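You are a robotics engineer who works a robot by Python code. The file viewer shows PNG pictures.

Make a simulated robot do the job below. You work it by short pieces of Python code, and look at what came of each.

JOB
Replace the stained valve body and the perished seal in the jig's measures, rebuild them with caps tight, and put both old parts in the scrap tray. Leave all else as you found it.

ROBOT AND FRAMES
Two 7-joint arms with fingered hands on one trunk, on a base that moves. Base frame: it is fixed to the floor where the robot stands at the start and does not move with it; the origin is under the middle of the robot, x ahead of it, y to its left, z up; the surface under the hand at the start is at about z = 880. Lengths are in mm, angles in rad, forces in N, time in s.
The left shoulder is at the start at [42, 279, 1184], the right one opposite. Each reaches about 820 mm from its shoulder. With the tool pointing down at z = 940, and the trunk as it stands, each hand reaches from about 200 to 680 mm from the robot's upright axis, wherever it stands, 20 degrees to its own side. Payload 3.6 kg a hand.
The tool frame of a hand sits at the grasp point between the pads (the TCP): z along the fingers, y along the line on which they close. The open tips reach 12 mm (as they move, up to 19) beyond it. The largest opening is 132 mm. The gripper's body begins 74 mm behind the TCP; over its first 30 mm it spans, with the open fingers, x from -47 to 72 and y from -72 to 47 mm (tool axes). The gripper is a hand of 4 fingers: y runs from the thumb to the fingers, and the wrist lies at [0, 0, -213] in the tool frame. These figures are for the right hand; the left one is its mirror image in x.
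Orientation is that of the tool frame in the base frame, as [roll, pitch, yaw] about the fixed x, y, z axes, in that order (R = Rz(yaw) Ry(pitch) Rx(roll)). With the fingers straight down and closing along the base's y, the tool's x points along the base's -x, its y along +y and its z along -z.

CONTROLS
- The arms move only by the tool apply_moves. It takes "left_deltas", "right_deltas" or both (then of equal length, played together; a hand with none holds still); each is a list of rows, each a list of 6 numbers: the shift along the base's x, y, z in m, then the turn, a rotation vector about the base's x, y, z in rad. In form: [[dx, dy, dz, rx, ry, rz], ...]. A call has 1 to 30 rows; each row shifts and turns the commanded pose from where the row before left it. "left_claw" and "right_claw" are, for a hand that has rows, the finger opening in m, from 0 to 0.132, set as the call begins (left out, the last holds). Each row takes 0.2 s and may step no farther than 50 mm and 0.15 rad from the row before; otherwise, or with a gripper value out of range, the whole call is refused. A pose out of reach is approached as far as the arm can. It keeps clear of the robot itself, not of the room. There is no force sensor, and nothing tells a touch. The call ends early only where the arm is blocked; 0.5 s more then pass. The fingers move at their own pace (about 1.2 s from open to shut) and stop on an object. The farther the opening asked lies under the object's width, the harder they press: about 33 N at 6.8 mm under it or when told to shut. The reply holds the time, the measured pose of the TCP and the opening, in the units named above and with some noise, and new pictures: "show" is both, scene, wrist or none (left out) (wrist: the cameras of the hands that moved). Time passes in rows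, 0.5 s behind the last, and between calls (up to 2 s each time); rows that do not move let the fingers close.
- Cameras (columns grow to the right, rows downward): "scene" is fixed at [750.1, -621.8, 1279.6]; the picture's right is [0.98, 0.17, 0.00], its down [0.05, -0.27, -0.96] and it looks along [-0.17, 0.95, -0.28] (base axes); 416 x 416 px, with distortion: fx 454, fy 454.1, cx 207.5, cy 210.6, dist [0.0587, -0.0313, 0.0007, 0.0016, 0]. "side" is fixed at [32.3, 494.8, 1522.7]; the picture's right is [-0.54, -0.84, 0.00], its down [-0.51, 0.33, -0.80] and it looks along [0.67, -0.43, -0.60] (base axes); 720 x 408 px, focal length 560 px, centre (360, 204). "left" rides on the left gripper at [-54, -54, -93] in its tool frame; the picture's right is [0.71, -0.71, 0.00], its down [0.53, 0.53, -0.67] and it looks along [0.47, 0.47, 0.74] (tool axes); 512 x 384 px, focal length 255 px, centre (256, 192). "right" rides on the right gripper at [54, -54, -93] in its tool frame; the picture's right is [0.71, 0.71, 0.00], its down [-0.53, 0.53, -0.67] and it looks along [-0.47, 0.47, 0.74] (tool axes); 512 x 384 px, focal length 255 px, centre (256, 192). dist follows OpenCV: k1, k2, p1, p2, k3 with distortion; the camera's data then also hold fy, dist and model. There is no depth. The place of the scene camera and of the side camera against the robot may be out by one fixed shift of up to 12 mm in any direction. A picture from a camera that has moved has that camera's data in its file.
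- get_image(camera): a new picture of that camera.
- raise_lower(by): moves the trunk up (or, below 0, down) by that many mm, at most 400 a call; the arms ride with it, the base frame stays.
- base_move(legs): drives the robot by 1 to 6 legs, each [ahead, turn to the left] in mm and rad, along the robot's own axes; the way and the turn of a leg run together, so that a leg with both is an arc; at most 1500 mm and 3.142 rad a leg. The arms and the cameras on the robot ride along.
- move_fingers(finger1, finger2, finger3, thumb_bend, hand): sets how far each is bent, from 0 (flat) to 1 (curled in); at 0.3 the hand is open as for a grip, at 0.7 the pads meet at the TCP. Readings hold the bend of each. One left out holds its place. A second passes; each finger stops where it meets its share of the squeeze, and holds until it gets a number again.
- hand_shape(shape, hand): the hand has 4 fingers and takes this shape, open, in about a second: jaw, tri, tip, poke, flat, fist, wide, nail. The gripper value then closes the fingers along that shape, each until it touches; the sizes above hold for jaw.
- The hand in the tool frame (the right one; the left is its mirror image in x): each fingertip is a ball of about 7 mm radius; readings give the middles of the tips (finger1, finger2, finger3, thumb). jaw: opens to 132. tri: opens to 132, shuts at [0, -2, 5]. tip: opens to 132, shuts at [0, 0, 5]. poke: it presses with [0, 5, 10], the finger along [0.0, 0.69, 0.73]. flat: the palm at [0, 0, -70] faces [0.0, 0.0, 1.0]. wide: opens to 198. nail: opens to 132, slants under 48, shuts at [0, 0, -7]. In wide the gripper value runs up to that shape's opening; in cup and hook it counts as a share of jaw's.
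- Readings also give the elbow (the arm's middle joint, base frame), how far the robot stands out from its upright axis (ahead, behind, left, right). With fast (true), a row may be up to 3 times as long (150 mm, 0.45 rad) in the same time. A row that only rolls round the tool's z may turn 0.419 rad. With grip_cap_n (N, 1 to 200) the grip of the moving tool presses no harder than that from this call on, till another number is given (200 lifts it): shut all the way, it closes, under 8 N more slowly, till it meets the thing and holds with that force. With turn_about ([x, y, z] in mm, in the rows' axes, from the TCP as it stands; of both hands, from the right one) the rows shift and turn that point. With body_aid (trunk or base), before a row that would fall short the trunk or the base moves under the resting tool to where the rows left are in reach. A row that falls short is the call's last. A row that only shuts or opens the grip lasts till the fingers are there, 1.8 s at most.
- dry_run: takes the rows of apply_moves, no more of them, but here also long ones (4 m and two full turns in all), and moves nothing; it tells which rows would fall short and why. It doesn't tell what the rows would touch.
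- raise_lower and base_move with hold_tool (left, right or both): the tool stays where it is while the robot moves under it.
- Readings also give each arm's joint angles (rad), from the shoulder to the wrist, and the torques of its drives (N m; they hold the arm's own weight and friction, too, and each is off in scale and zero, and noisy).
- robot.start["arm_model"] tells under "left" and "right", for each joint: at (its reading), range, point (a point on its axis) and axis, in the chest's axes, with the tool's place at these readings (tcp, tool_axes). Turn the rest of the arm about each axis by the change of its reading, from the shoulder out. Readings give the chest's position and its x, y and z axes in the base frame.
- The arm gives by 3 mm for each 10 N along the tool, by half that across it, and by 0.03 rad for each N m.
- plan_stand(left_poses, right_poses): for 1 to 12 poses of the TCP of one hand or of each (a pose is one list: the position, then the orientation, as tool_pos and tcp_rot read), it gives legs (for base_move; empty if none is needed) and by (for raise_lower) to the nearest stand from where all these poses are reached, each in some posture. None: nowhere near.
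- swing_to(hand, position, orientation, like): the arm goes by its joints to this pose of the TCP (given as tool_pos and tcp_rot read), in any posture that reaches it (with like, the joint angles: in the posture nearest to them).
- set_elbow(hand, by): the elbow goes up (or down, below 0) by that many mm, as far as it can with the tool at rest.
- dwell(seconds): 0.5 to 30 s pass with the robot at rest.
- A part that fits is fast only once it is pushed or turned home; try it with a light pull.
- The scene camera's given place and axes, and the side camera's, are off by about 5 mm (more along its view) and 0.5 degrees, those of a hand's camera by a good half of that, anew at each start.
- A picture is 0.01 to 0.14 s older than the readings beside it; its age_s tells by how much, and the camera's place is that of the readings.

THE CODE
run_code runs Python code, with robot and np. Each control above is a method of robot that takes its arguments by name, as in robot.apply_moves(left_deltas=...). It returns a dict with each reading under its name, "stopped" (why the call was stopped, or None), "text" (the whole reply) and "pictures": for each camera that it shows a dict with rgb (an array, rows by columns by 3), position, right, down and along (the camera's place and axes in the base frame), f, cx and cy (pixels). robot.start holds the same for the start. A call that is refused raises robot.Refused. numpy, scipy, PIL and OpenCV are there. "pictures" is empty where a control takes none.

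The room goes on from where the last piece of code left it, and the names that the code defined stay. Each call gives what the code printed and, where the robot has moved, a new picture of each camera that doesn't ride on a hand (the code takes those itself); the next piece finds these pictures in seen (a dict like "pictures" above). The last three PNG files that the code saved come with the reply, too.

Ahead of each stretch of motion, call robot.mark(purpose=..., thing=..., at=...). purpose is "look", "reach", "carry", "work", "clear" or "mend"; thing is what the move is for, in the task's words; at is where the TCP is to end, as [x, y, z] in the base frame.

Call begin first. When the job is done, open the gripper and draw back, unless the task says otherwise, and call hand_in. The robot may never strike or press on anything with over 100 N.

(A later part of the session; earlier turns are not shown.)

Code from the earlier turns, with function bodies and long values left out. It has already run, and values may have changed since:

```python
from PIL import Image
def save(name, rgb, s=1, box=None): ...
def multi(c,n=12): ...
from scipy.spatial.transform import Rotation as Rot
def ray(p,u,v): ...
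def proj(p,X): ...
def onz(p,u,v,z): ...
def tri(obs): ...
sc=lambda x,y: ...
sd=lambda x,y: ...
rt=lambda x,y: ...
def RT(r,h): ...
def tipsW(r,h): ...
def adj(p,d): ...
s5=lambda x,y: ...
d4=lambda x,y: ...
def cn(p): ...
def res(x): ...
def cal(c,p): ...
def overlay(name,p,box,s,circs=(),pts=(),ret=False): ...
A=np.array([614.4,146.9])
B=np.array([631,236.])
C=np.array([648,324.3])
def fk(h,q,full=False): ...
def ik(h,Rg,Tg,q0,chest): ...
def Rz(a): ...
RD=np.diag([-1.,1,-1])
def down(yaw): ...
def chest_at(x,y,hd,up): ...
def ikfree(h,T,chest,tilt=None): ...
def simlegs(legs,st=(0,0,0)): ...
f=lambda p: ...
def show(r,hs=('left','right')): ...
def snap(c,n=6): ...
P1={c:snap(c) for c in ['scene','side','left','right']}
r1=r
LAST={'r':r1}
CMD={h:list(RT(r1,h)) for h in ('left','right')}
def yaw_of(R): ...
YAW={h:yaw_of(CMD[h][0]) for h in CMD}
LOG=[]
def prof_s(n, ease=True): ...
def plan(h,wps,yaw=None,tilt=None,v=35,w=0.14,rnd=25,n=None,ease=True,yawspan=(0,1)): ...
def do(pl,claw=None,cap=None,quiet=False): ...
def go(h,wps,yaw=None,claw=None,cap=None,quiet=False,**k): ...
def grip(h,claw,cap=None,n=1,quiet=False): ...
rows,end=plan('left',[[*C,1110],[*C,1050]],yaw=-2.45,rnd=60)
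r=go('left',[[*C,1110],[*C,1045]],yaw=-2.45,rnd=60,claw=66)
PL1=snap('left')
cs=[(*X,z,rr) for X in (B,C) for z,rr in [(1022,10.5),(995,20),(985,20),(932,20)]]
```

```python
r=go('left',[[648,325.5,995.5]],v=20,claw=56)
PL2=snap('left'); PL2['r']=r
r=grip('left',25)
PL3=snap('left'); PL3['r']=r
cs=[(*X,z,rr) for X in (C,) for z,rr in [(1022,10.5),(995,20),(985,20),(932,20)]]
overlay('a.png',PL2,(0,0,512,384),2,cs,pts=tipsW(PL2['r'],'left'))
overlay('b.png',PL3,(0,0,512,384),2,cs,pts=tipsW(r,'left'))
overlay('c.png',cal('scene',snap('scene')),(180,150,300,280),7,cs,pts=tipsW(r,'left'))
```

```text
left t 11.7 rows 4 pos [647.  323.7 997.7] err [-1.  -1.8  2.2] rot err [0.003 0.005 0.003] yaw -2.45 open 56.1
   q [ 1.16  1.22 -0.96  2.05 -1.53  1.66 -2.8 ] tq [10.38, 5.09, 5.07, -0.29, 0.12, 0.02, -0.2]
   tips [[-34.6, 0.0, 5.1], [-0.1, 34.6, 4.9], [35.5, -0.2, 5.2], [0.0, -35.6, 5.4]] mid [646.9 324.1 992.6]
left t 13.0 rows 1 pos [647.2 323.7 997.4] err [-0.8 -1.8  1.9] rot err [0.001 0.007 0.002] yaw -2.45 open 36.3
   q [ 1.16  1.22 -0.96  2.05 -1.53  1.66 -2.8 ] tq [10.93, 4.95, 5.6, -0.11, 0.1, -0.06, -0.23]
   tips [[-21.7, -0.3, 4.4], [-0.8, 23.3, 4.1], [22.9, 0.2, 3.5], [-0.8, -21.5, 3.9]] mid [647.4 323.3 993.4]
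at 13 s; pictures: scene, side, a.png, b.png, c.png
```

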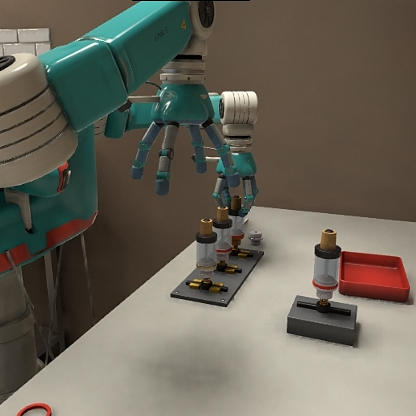

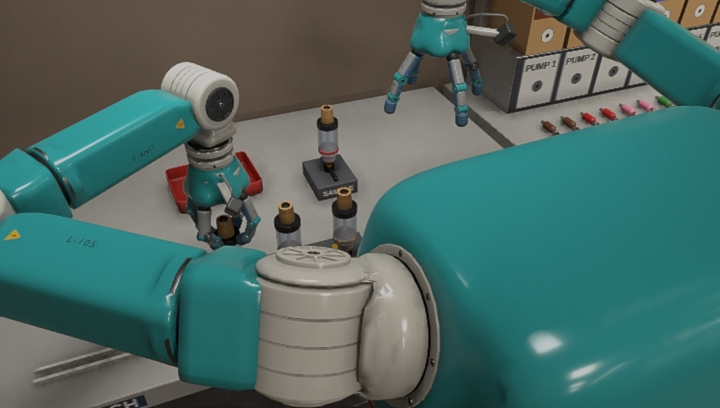

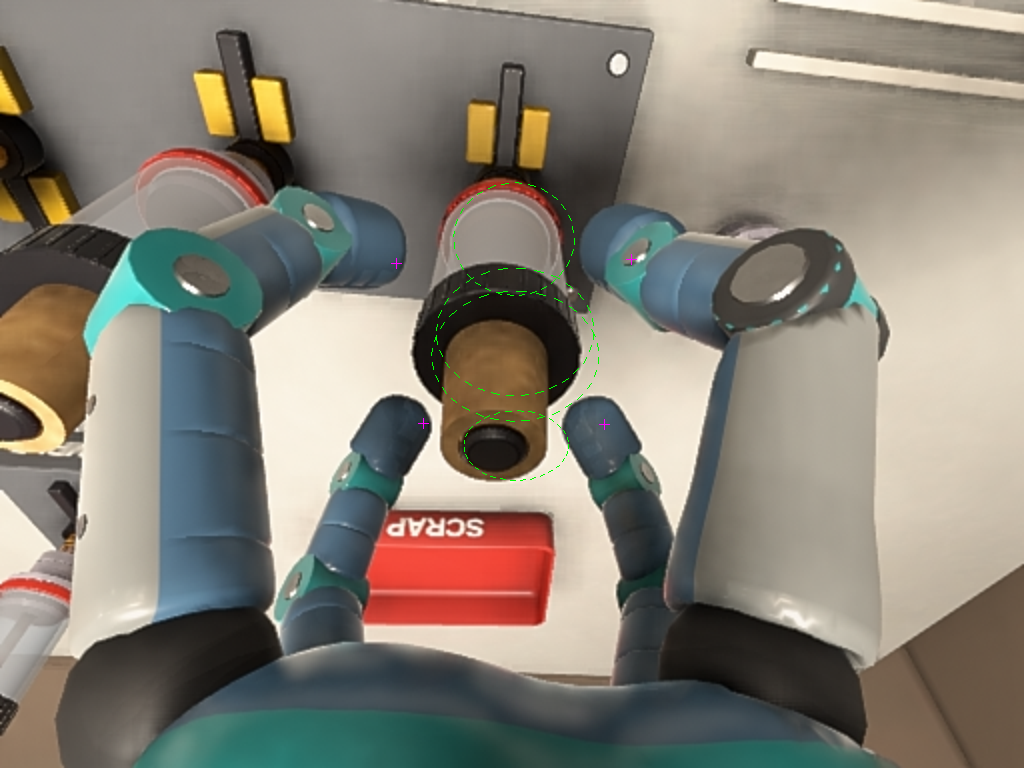

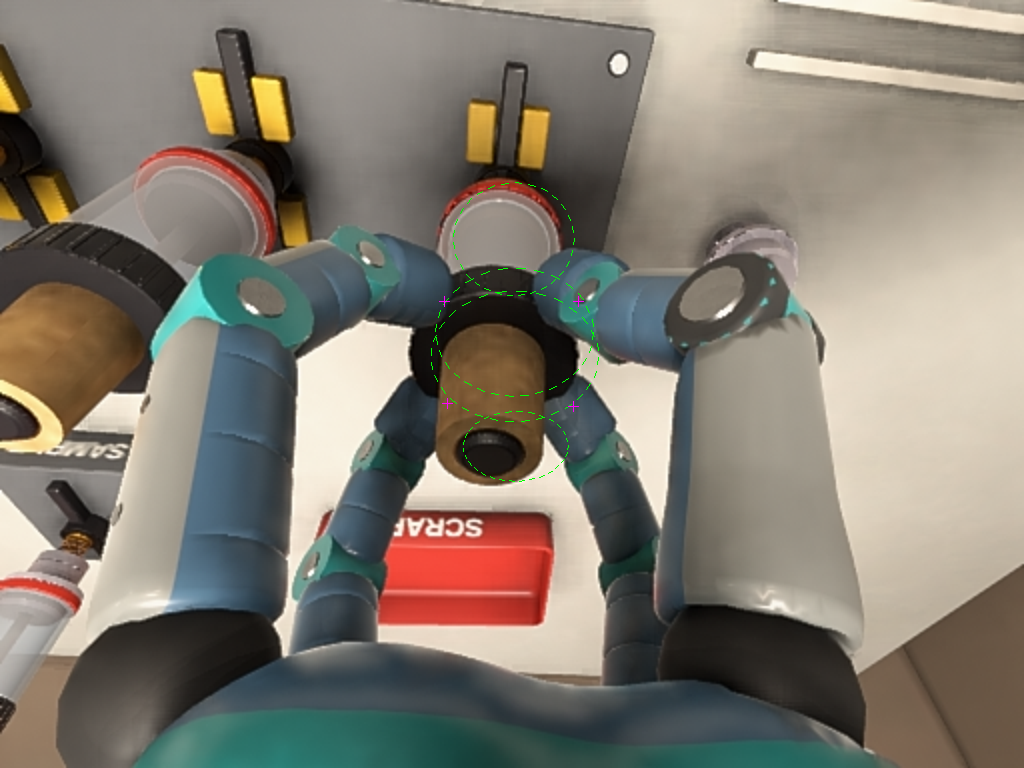

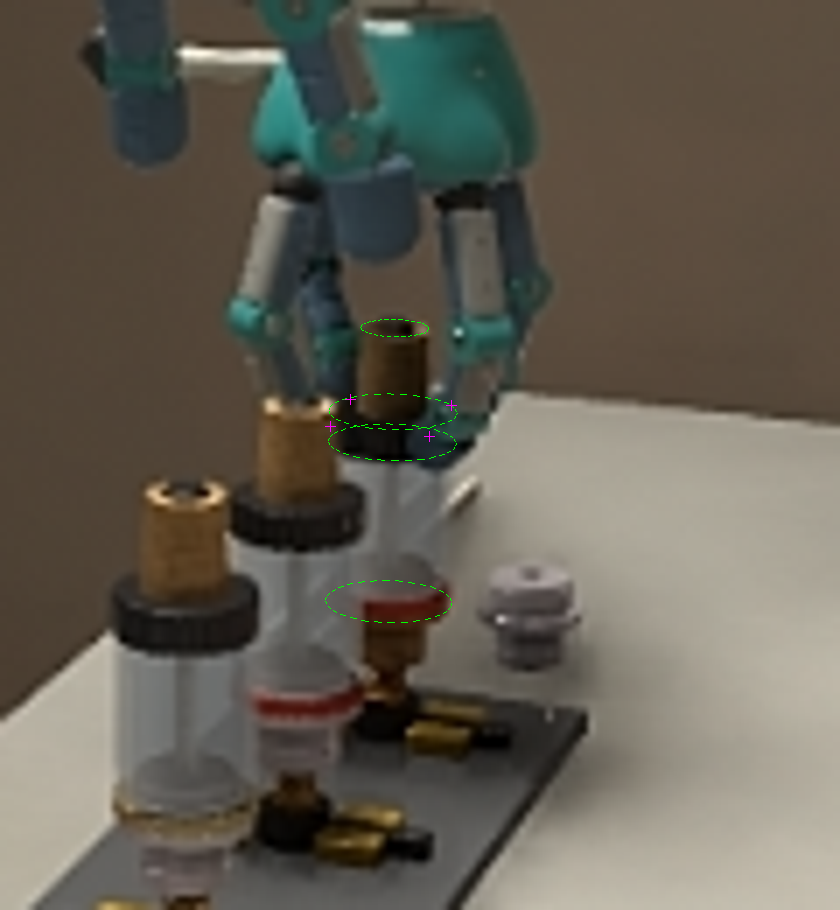

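```python
def roll(h,ang,dz=0,step=0.3,**k):
    n=1
    while np.abs(np.diff(np.r_[0,prof_s(n)])*ang).max()>(step if dz==0 else min(step,.145)): n+=1
    s=np.diff(np.r_[0,prof_s(n)])
    rows=[[0,0,dz*a/1000,0,0,ang*a] for a in s]
    return do({h:(rows,(Rz(ang)@CMD[h][0],CMD[h][1]+[0,0,dz],YAW[h]+ang))},**k)
def look(h,name=None,s=2,circs=(),box=(0,0,512,384)):
    p=snap(h,4); p['r']=LAST['r']; p['h']=h; SN.append(p)
    if name: overlay(name,p,box,s,circs)
    print('snap',len(SN)-1)
    return p
for p in (PL1,PL2,PL3): p['h']='left'
SN=[PL1,PL2,PL3]
robot.mark(purpose='work',thing='cap of the measure with the stained valve body',at=[647,324,997])
r=roll('left',1.6)
look('left','a.png')
overlay('c.png',cal('scene',snap('scene')),(180,150,300,280),7,cs,pts=tipsW(r,'left'))
```

```text
left t 15.0 rows 8 pos [646.3 324.1 997.2] err [-1.7 -1.4  1.7] rot err [-0.004 -0.    -0.002] yaw -0.85 open 36.2
   q [ 1.15  1.23 -0.96  2.06 -1.53  1.65 -1.2 ] tq [10.36, 5.73, 5.24, -0.52, 0.15, -0.01, -0.1]
   tips [[-21.7, -0.3, 4.4], [-0.8, 23.3, 4.1], [22.9, 0.2, 3.5], [-0.1, -21.8, 3.4]] mid [646.5 324.4 993.3]
snap 3
at 15 s; pictures: scene, side, a.png, c.png
```

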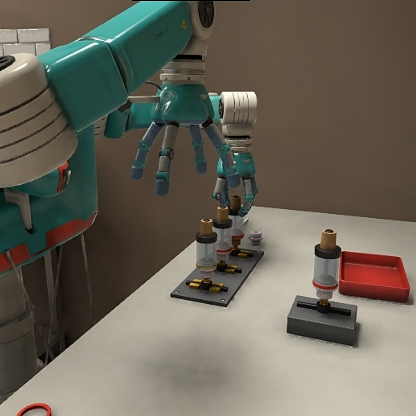

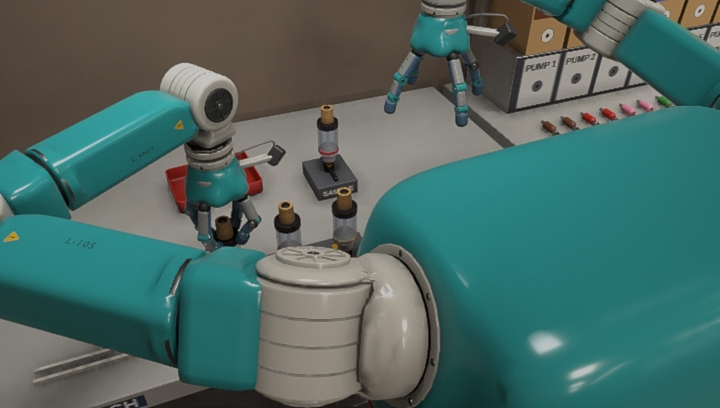

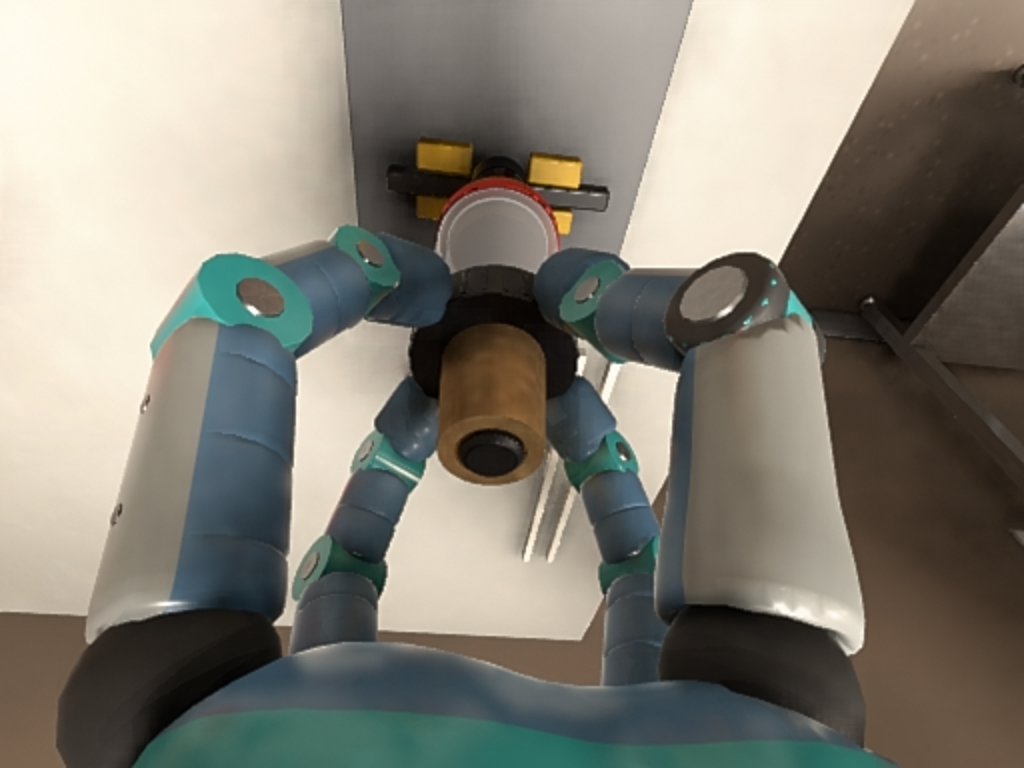

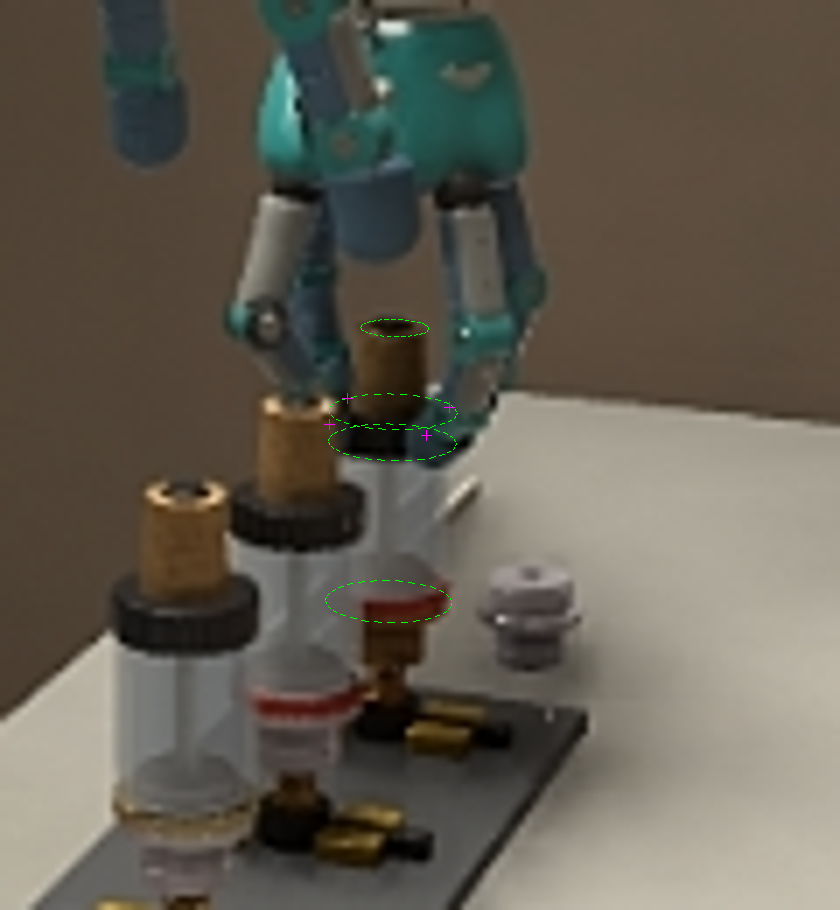

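```python
r=roll('left',2.0); look('left')
r=roll('left',2.05); look('left','b.png')
def strip(name,idx,box,s,g=1):
    ims=[Image.fromarray((255*(SN[i]['rgb']/255.)**g).astype(np.uint8)).crop(box) for i in idx]
    W,H=ims[0].size; im=Image.new('RGB',(W*len(ims),H))
    for k,i in enumerate(ims): im.paste(i,(k*W,0))
    im.resize((int(im.width*s),int(im.height*s)),Image.BICUBIC).save(name)
strip('a.png',[2,3,4,5],(200,60,300,250),4,.6)
overlay('c.png',cal('scene',snap('scene')),(180,150,300,280),7,cs)
```

```text
left t 17.2 rows 10 pos [647.  324.8 997.1] err [-1.  -0.7  1.6] rot err [-0.001 -0.    -0.002] yaw 1.15 open 36.2
   q [ 1.18  1.24 -0.99  2.06 -1.52  1.63  0.79] tq [10.82, 4.54, 4.77, -0.35, 0.15, 0.06, -0.15]
   tips [[-21.7, -0.3, 4.4], [-0.8, 23.3, 4.1], [22.9, 0.2, 3.5], [-0.1, -21.8, 3.4]] mid [646.7 324.9 993.2]
snap 4
left t 19.7 rows 10 pos [646.7 324.8 996.9] err [-1.3 -0.7  1.4] rot err [0.001 0.001 0.001] yaw 3.2 open 36.2
   q [ 1.21  1.25 -1.04  2.06 -1.51  1.61  2.85] tq [10.07, 4.73, 4.75, -0.65, 0.02, -0.05, -0.19]
   tips [[-21.7, -0.3, 4.4], [-0.8, 23.3, 4.1], [22.9, 0.2, 3.5], [-0.1, -21.8, 3.4]] mid [646.8 324.5 993. ]
snap 5
at 20 s; pictures: scene, side, b.png, a.png, c.png
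```

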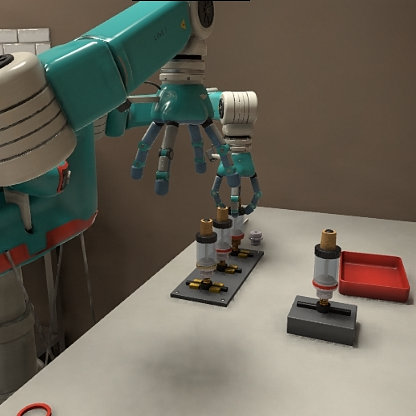

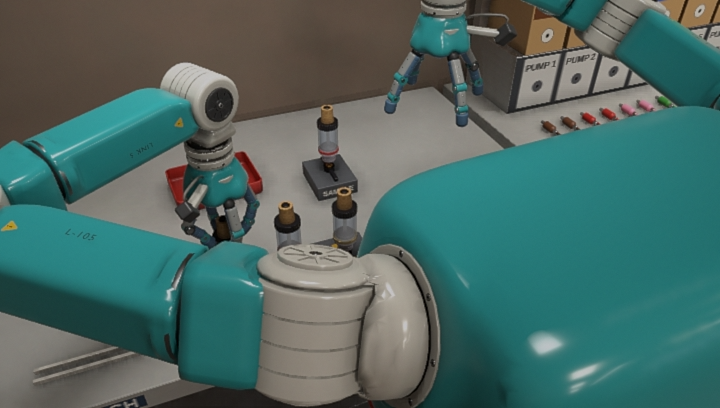

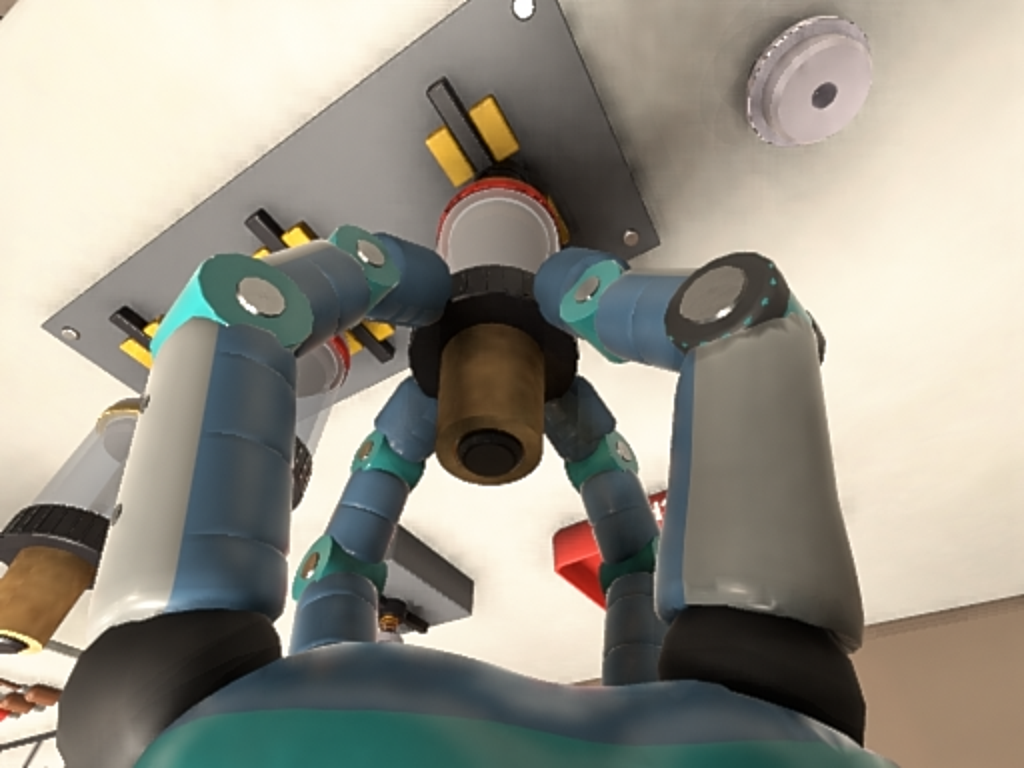

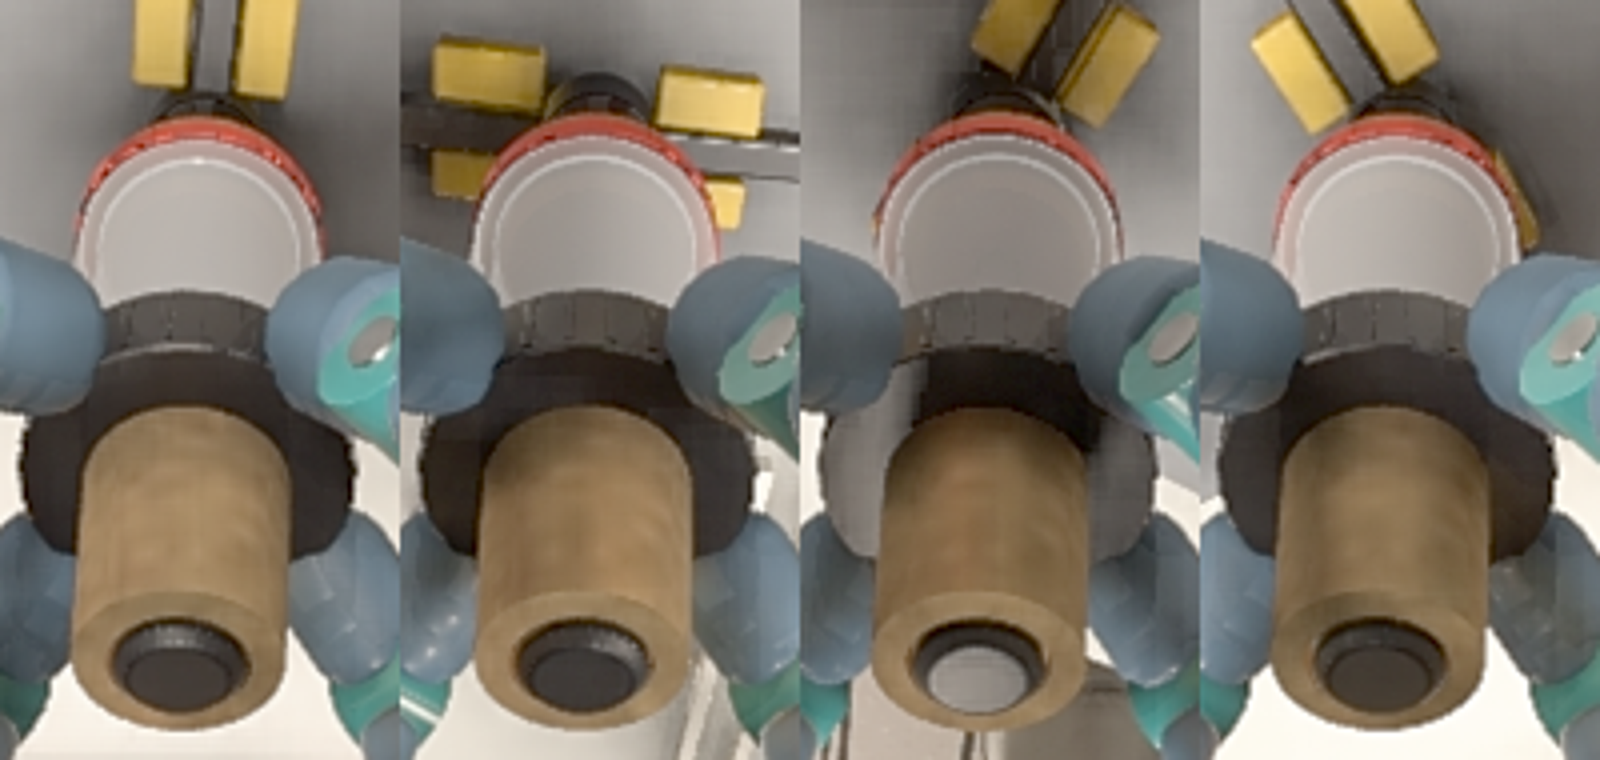

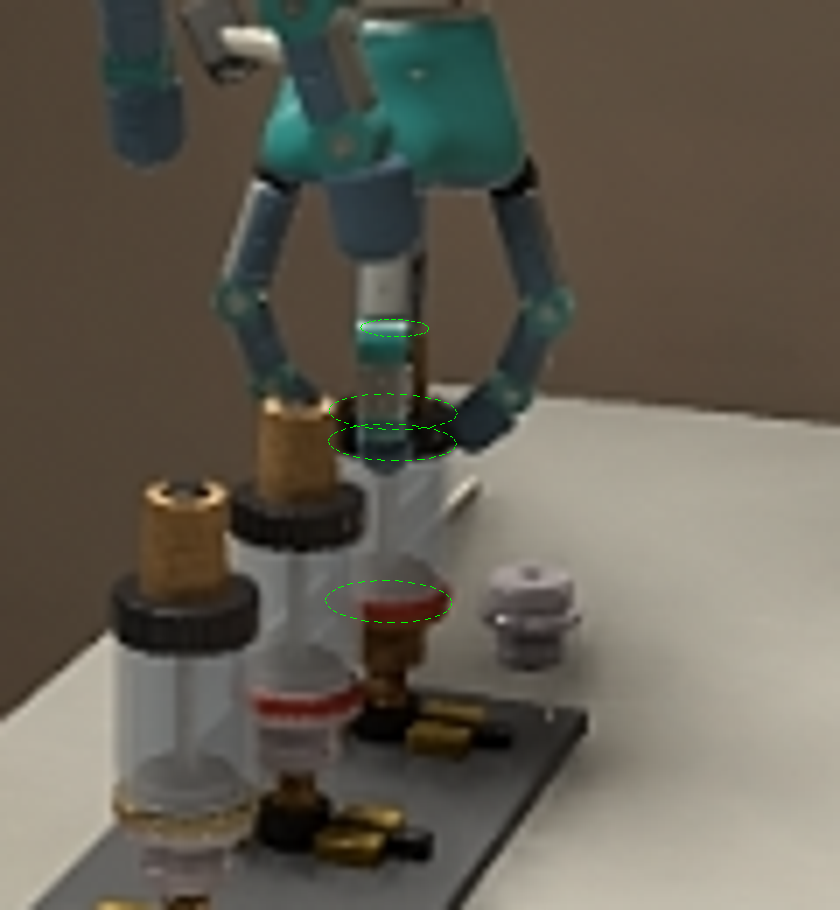

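```python
sc_a=snap('scene',10)
r=go('left',[CMD['left'][1]+[0,0,5]],n=2); look('left')
sc_b=snap('scene',10)
strip('a.png',[5,6],(190,30,310,250),5,.6)
def pair(name,ps,box,s,g=1):
    ims=[Image.fromarray((255*(p['rgb']/255.)**g).astype(np.uint8)).crop(box) for p in ps]
    W,H=ims[0].size; im=Image.new('RGB',(W*len(ims),H))
    for k,i in enumerate(ims): im.paste(i,(k*W,0))
    im.resize((int(im.width*s),int(im.height*s)),Image.BICUBIC).save(name)
pair('b.png',[sc_a,sc_b],(215,185,270,265),12,.7)
```

```text
left t 20.4 rows 2 pos [ 647.2  324.6 1001.1] err [-0.8 -0.9  0.6] rot err [ 0.     0.003 -0.003] yaw 3.2 open 36.2
   q [ 1.22  1.25 -1.03  2.05 -1.5   1.61  2.84] tq [11.15, 5.78, 5.39, -0.64, 0.1, 0.08, -0.19]
   tips [[-21.7, -0.3, 4.4], [-0.8, 23.3, 4.1], [22.9, 0.2, 3.5], [-0.1, -21.8, 3.4]] mid [647.3 324.3 997.2]
snap 6
at 20 s; pictures: scene, side, a.png, b.png
```

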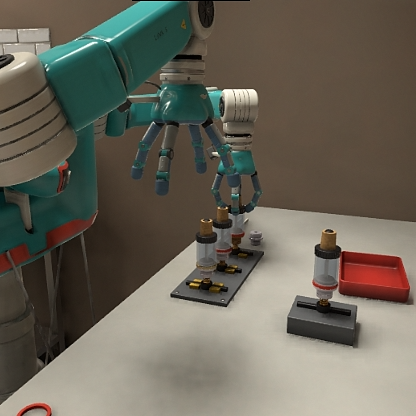

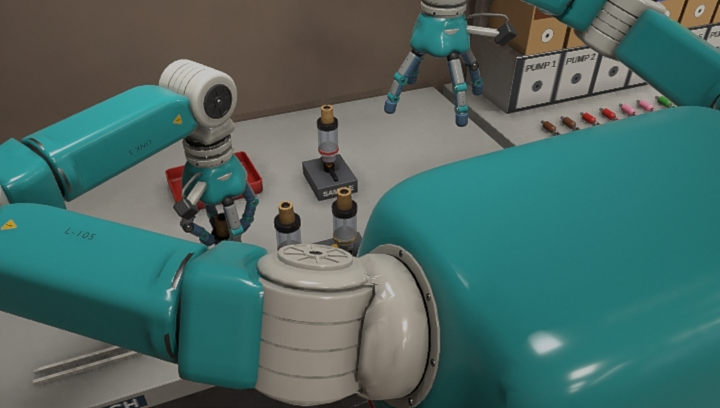

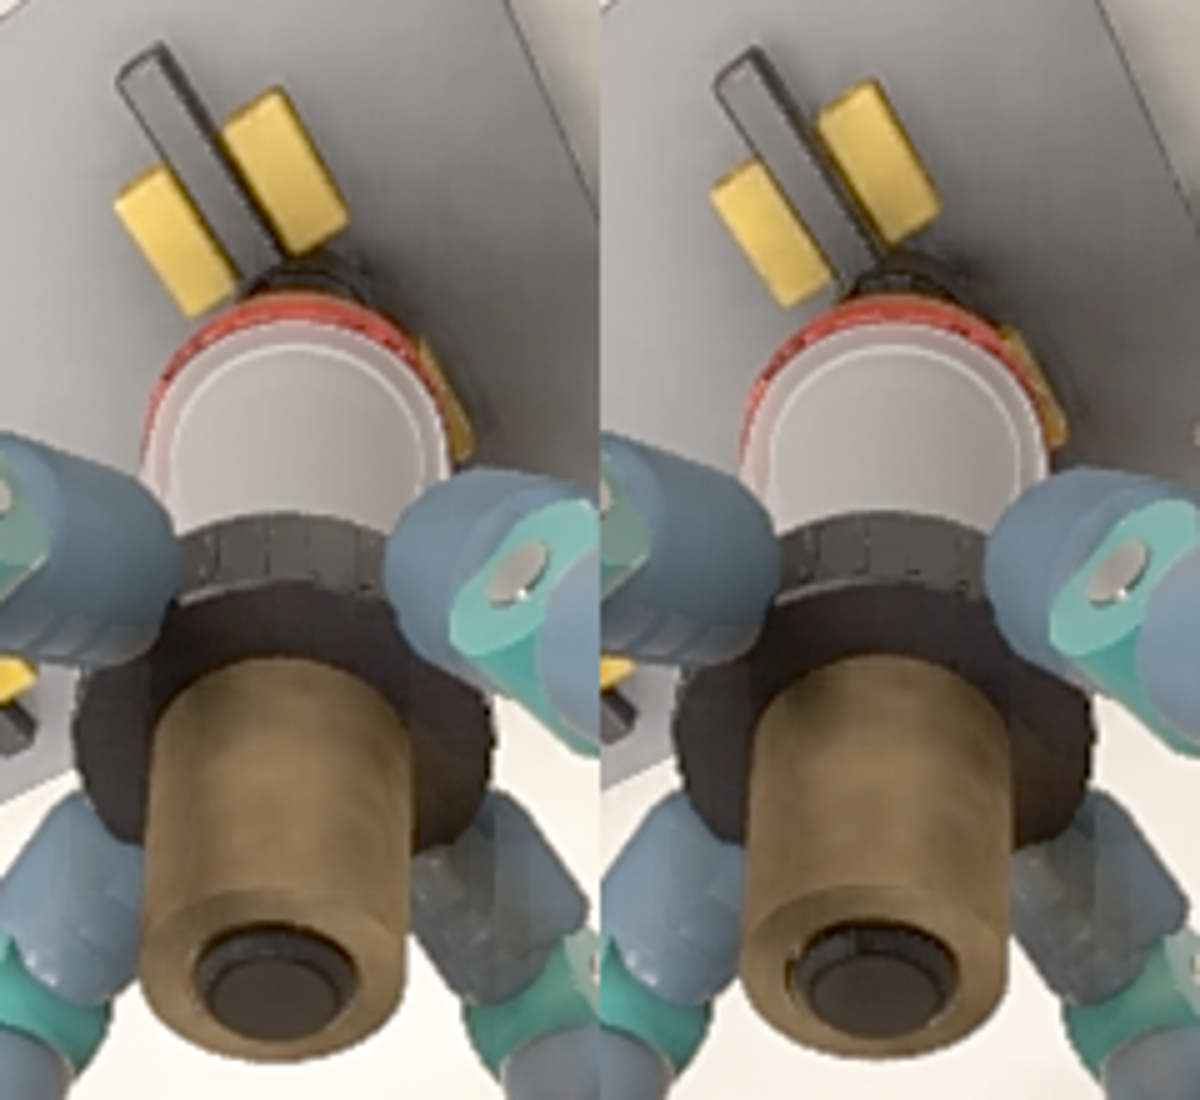

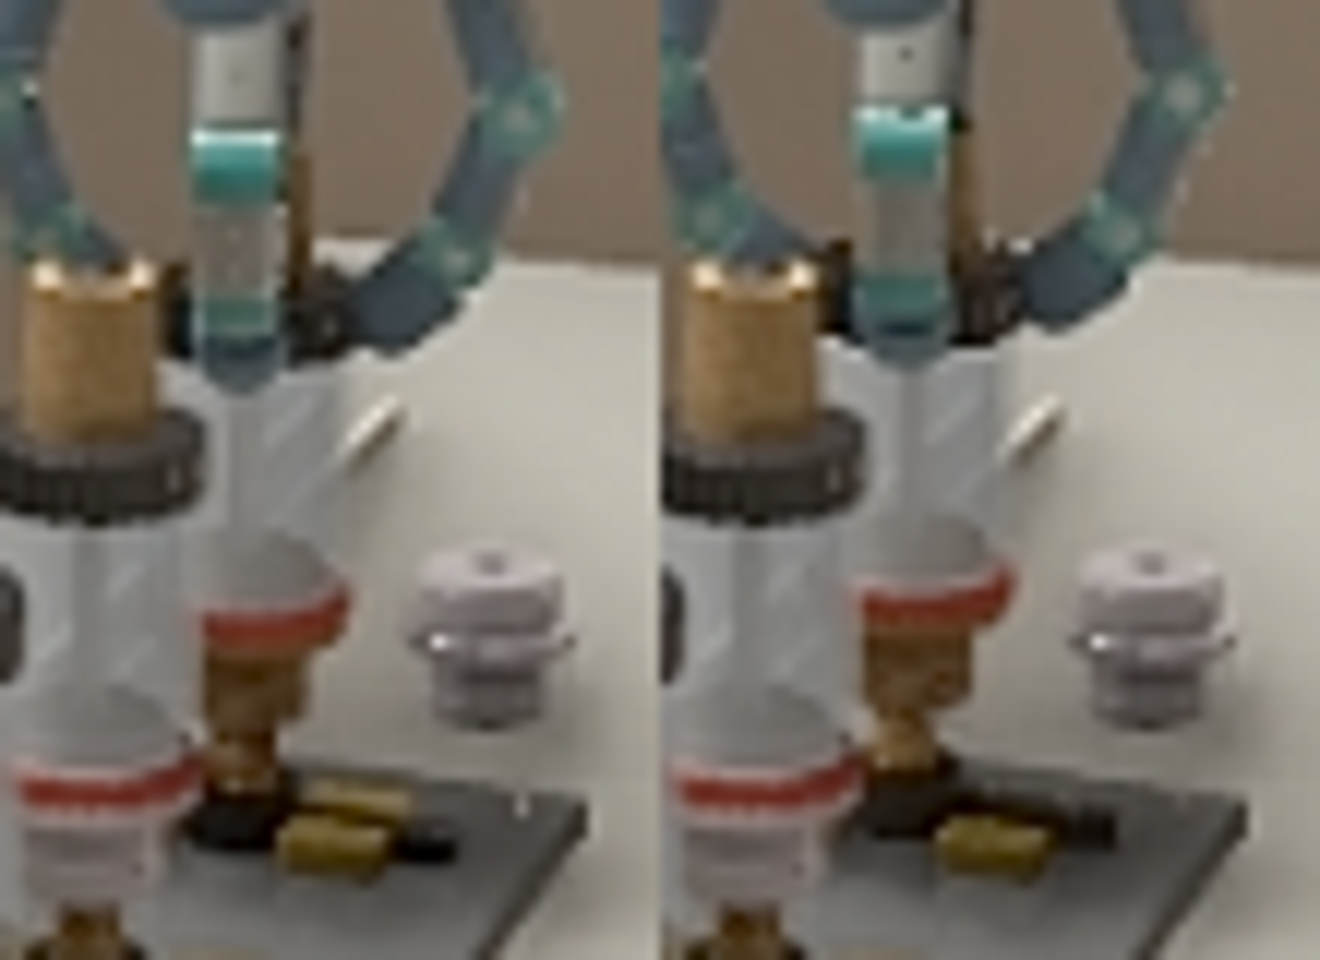

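```python
def rollrows(ang,step=0.36):
    n=1
    while np.abs(np.diff(np.r_[0,prof_s(n)])*ang).max()>step: n+=1
    return [[0,0,0,0,0,ang*a] for a in np.diff(np.r_[0,prof_s(n)])]
def rowsdo(h,rows,claw=None,cap=None,quiet=False):
    R,T=CMD[h]; y=YAW[h]
    for w in rows: T=T+np.array(w[:3])*1000; R=Rot.from_rotvec(w[3:]).as_matrix()@R; y+=w[5]
    return do({h:([list(map(float,w)) for w in rows],(R,T,y))},None if claw is None else {h:claw},cap,quiet)
Z0=[0,0,0,0,0,0]
r=go('left',[CMD['left'][1]+[0,0,-5.5]],n=2,quiet=True)
r=rowsdo('left',[Z0,Z0]+rollrows(-5.65,.4),claw=56)
r=grip('left',25); look('left')
r=rowsdo('left',[[0,0,.003,0,0,0]]+rollrows(1.9)); look('left')
sc_c=snap('scene',10)
strip('a.png',[2,7,8],(190,30,310,250),4,.6)
pair('b.png',[sc_a,sc_c],(215,185,270,265),12,.7)
```

```text
left t 26.6 rows 20 pos [647.5 324.5 997.4] err [-0.5 -1.   2.4] rot err [-0.003  0.001 -0.006] yaw -2.45 open 54.7
   q [ 1.14  1.23 -0.95  2.06 -1.54  1.66 -2.81] tq [9.77, 5.65, 5.13, -0.4, 0.19, -0.03, -0.19]
   tips [[-33.8, 0.1, 4.9], [-0.3, 33.8, 6.6], [33.3, -0.1, 5.1], [-0.1, -35.6, 5.5]] mid [647.  324.7 991.9]
left t 27.8 rows 1 pos [647.6 324.3 996.9] err [-0.4 -1.2  1.9] rot err [-0.005  0.    -0.003] yaw -2.45 open 35.7
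   q [ 1.14  1.23 -0.95  2.06 -1.54  1.66 -2.81] tq [10.59, 5.11, 4.85, -0.21, 0.01, 0.11, -0.15]
   tips [[-22.5, 0.1, 4.1], [0.1, 24.5, 4.6], [20.8, -0.3, 3.2], [-0.8, -21.0, 3.9]] mid [647.7 323.3 993. ]
snap 7
left t 30.1 rows 9 pos [647.  325.7 997.7] err [-1.   0.2 -0.3] rot err [-0.003 -0.006 -0.003] yaw -0.55 open 35.7
   q [ 1.16  1.24 -0.96  2.07 -1.53  1.64 -0.9 ] tq [11.31, 4.98, 5.4, -0.4, 0.23, 0.14, -0.21]
   tips [[-22.5, 0.1, 4.1], [0.1, 24.5, 4.6], [20.8, -0.3, 3.2], [-0.8, -21.0, 3.9]] mid [648.  326.1 993.8]
snap 8
at 30 s; pictures: scene, side, a.png, b.png
```

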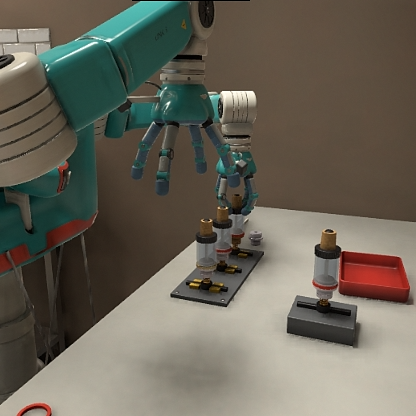

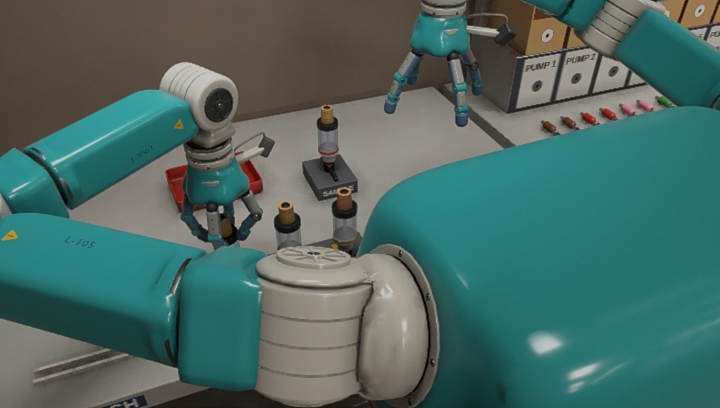

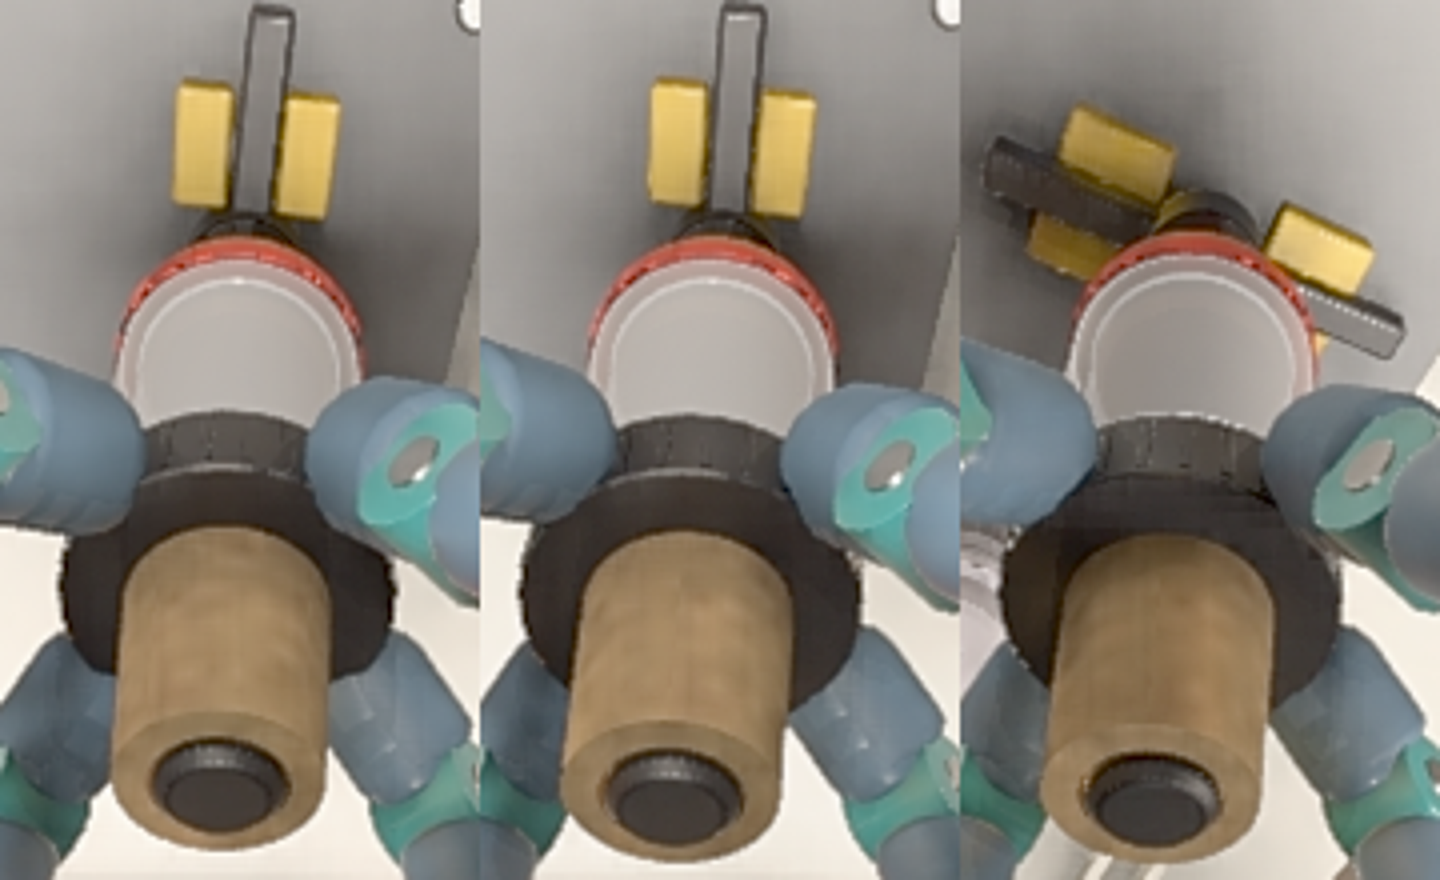

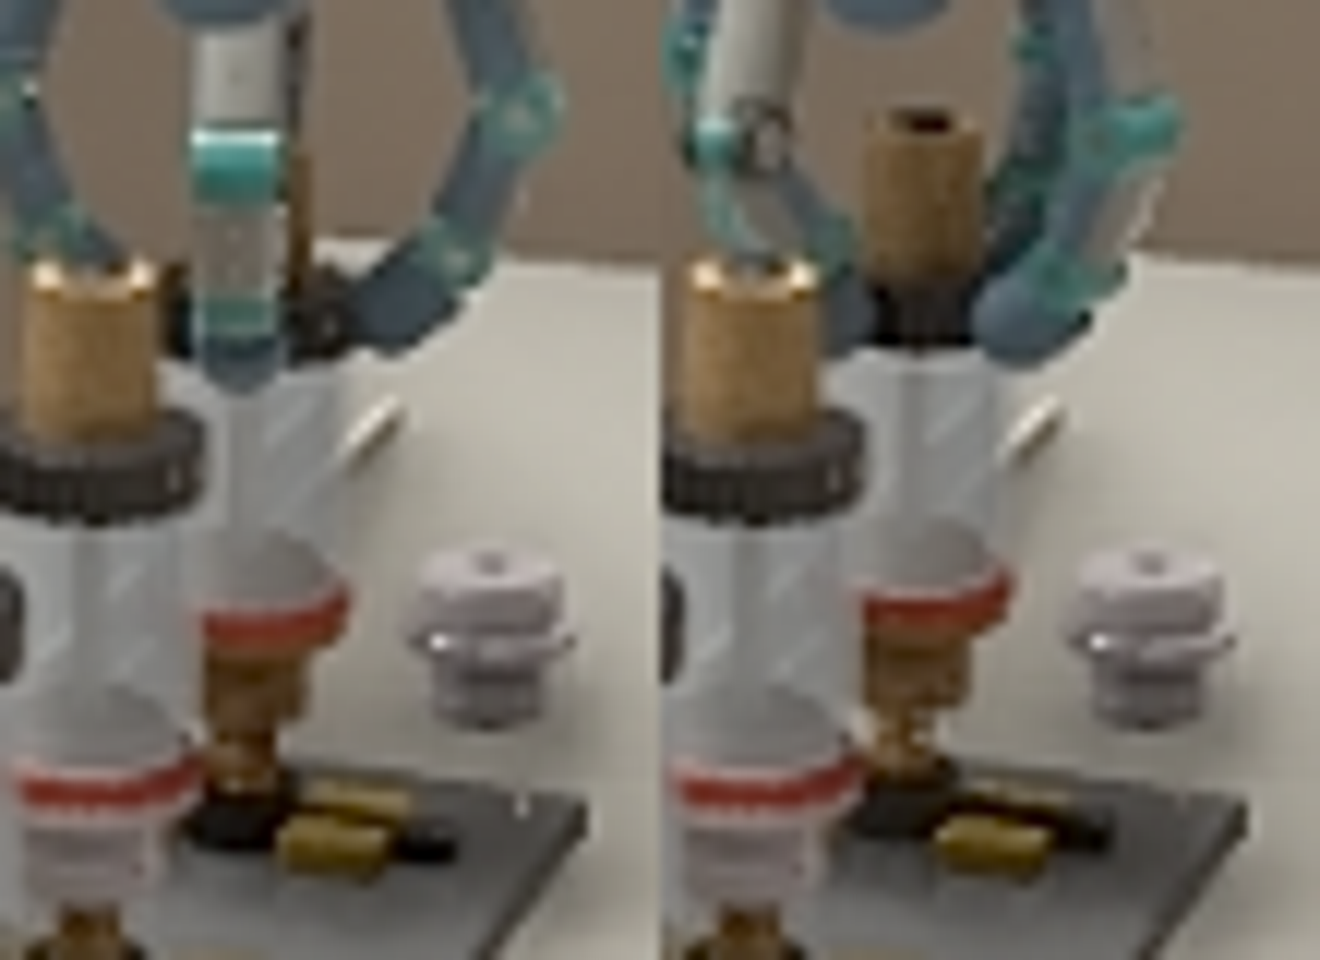

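```python
r=rowsdo('left',rollrows(1.9)); look('left')
sc_d=snap('scene',10)
strip('a.png',[7,8,9],(190,30,310,250),4,.6)
pair('b.png',[sc_c,sc_d],(215,185,270,265),12,.7)
```

```text
left t 32.2 rows 8 pos [647.3 325.4 997.5] err [-0.7 -0.1 -0.5] rot err [ 0.002  0.    -0.   ] yaw 1.35 open 35.7
   q [ 1.19  1.24 -1.    2.06 -1.52  1.63  1.  ] tq [10.2, 5.32, 5.11, -0.2, 0.09, -0.01, -0.17]
   tips [[-22.5, 0.1, 4.1], [0.1, 24.5, 4.6], [20.8, -0.3, 3.2], [-0.8, -21.0, 3.9]] mid [646.6 326.2 993.6]
snap 9
at 32 s; pictures: scene, side, a.png, b.png
```

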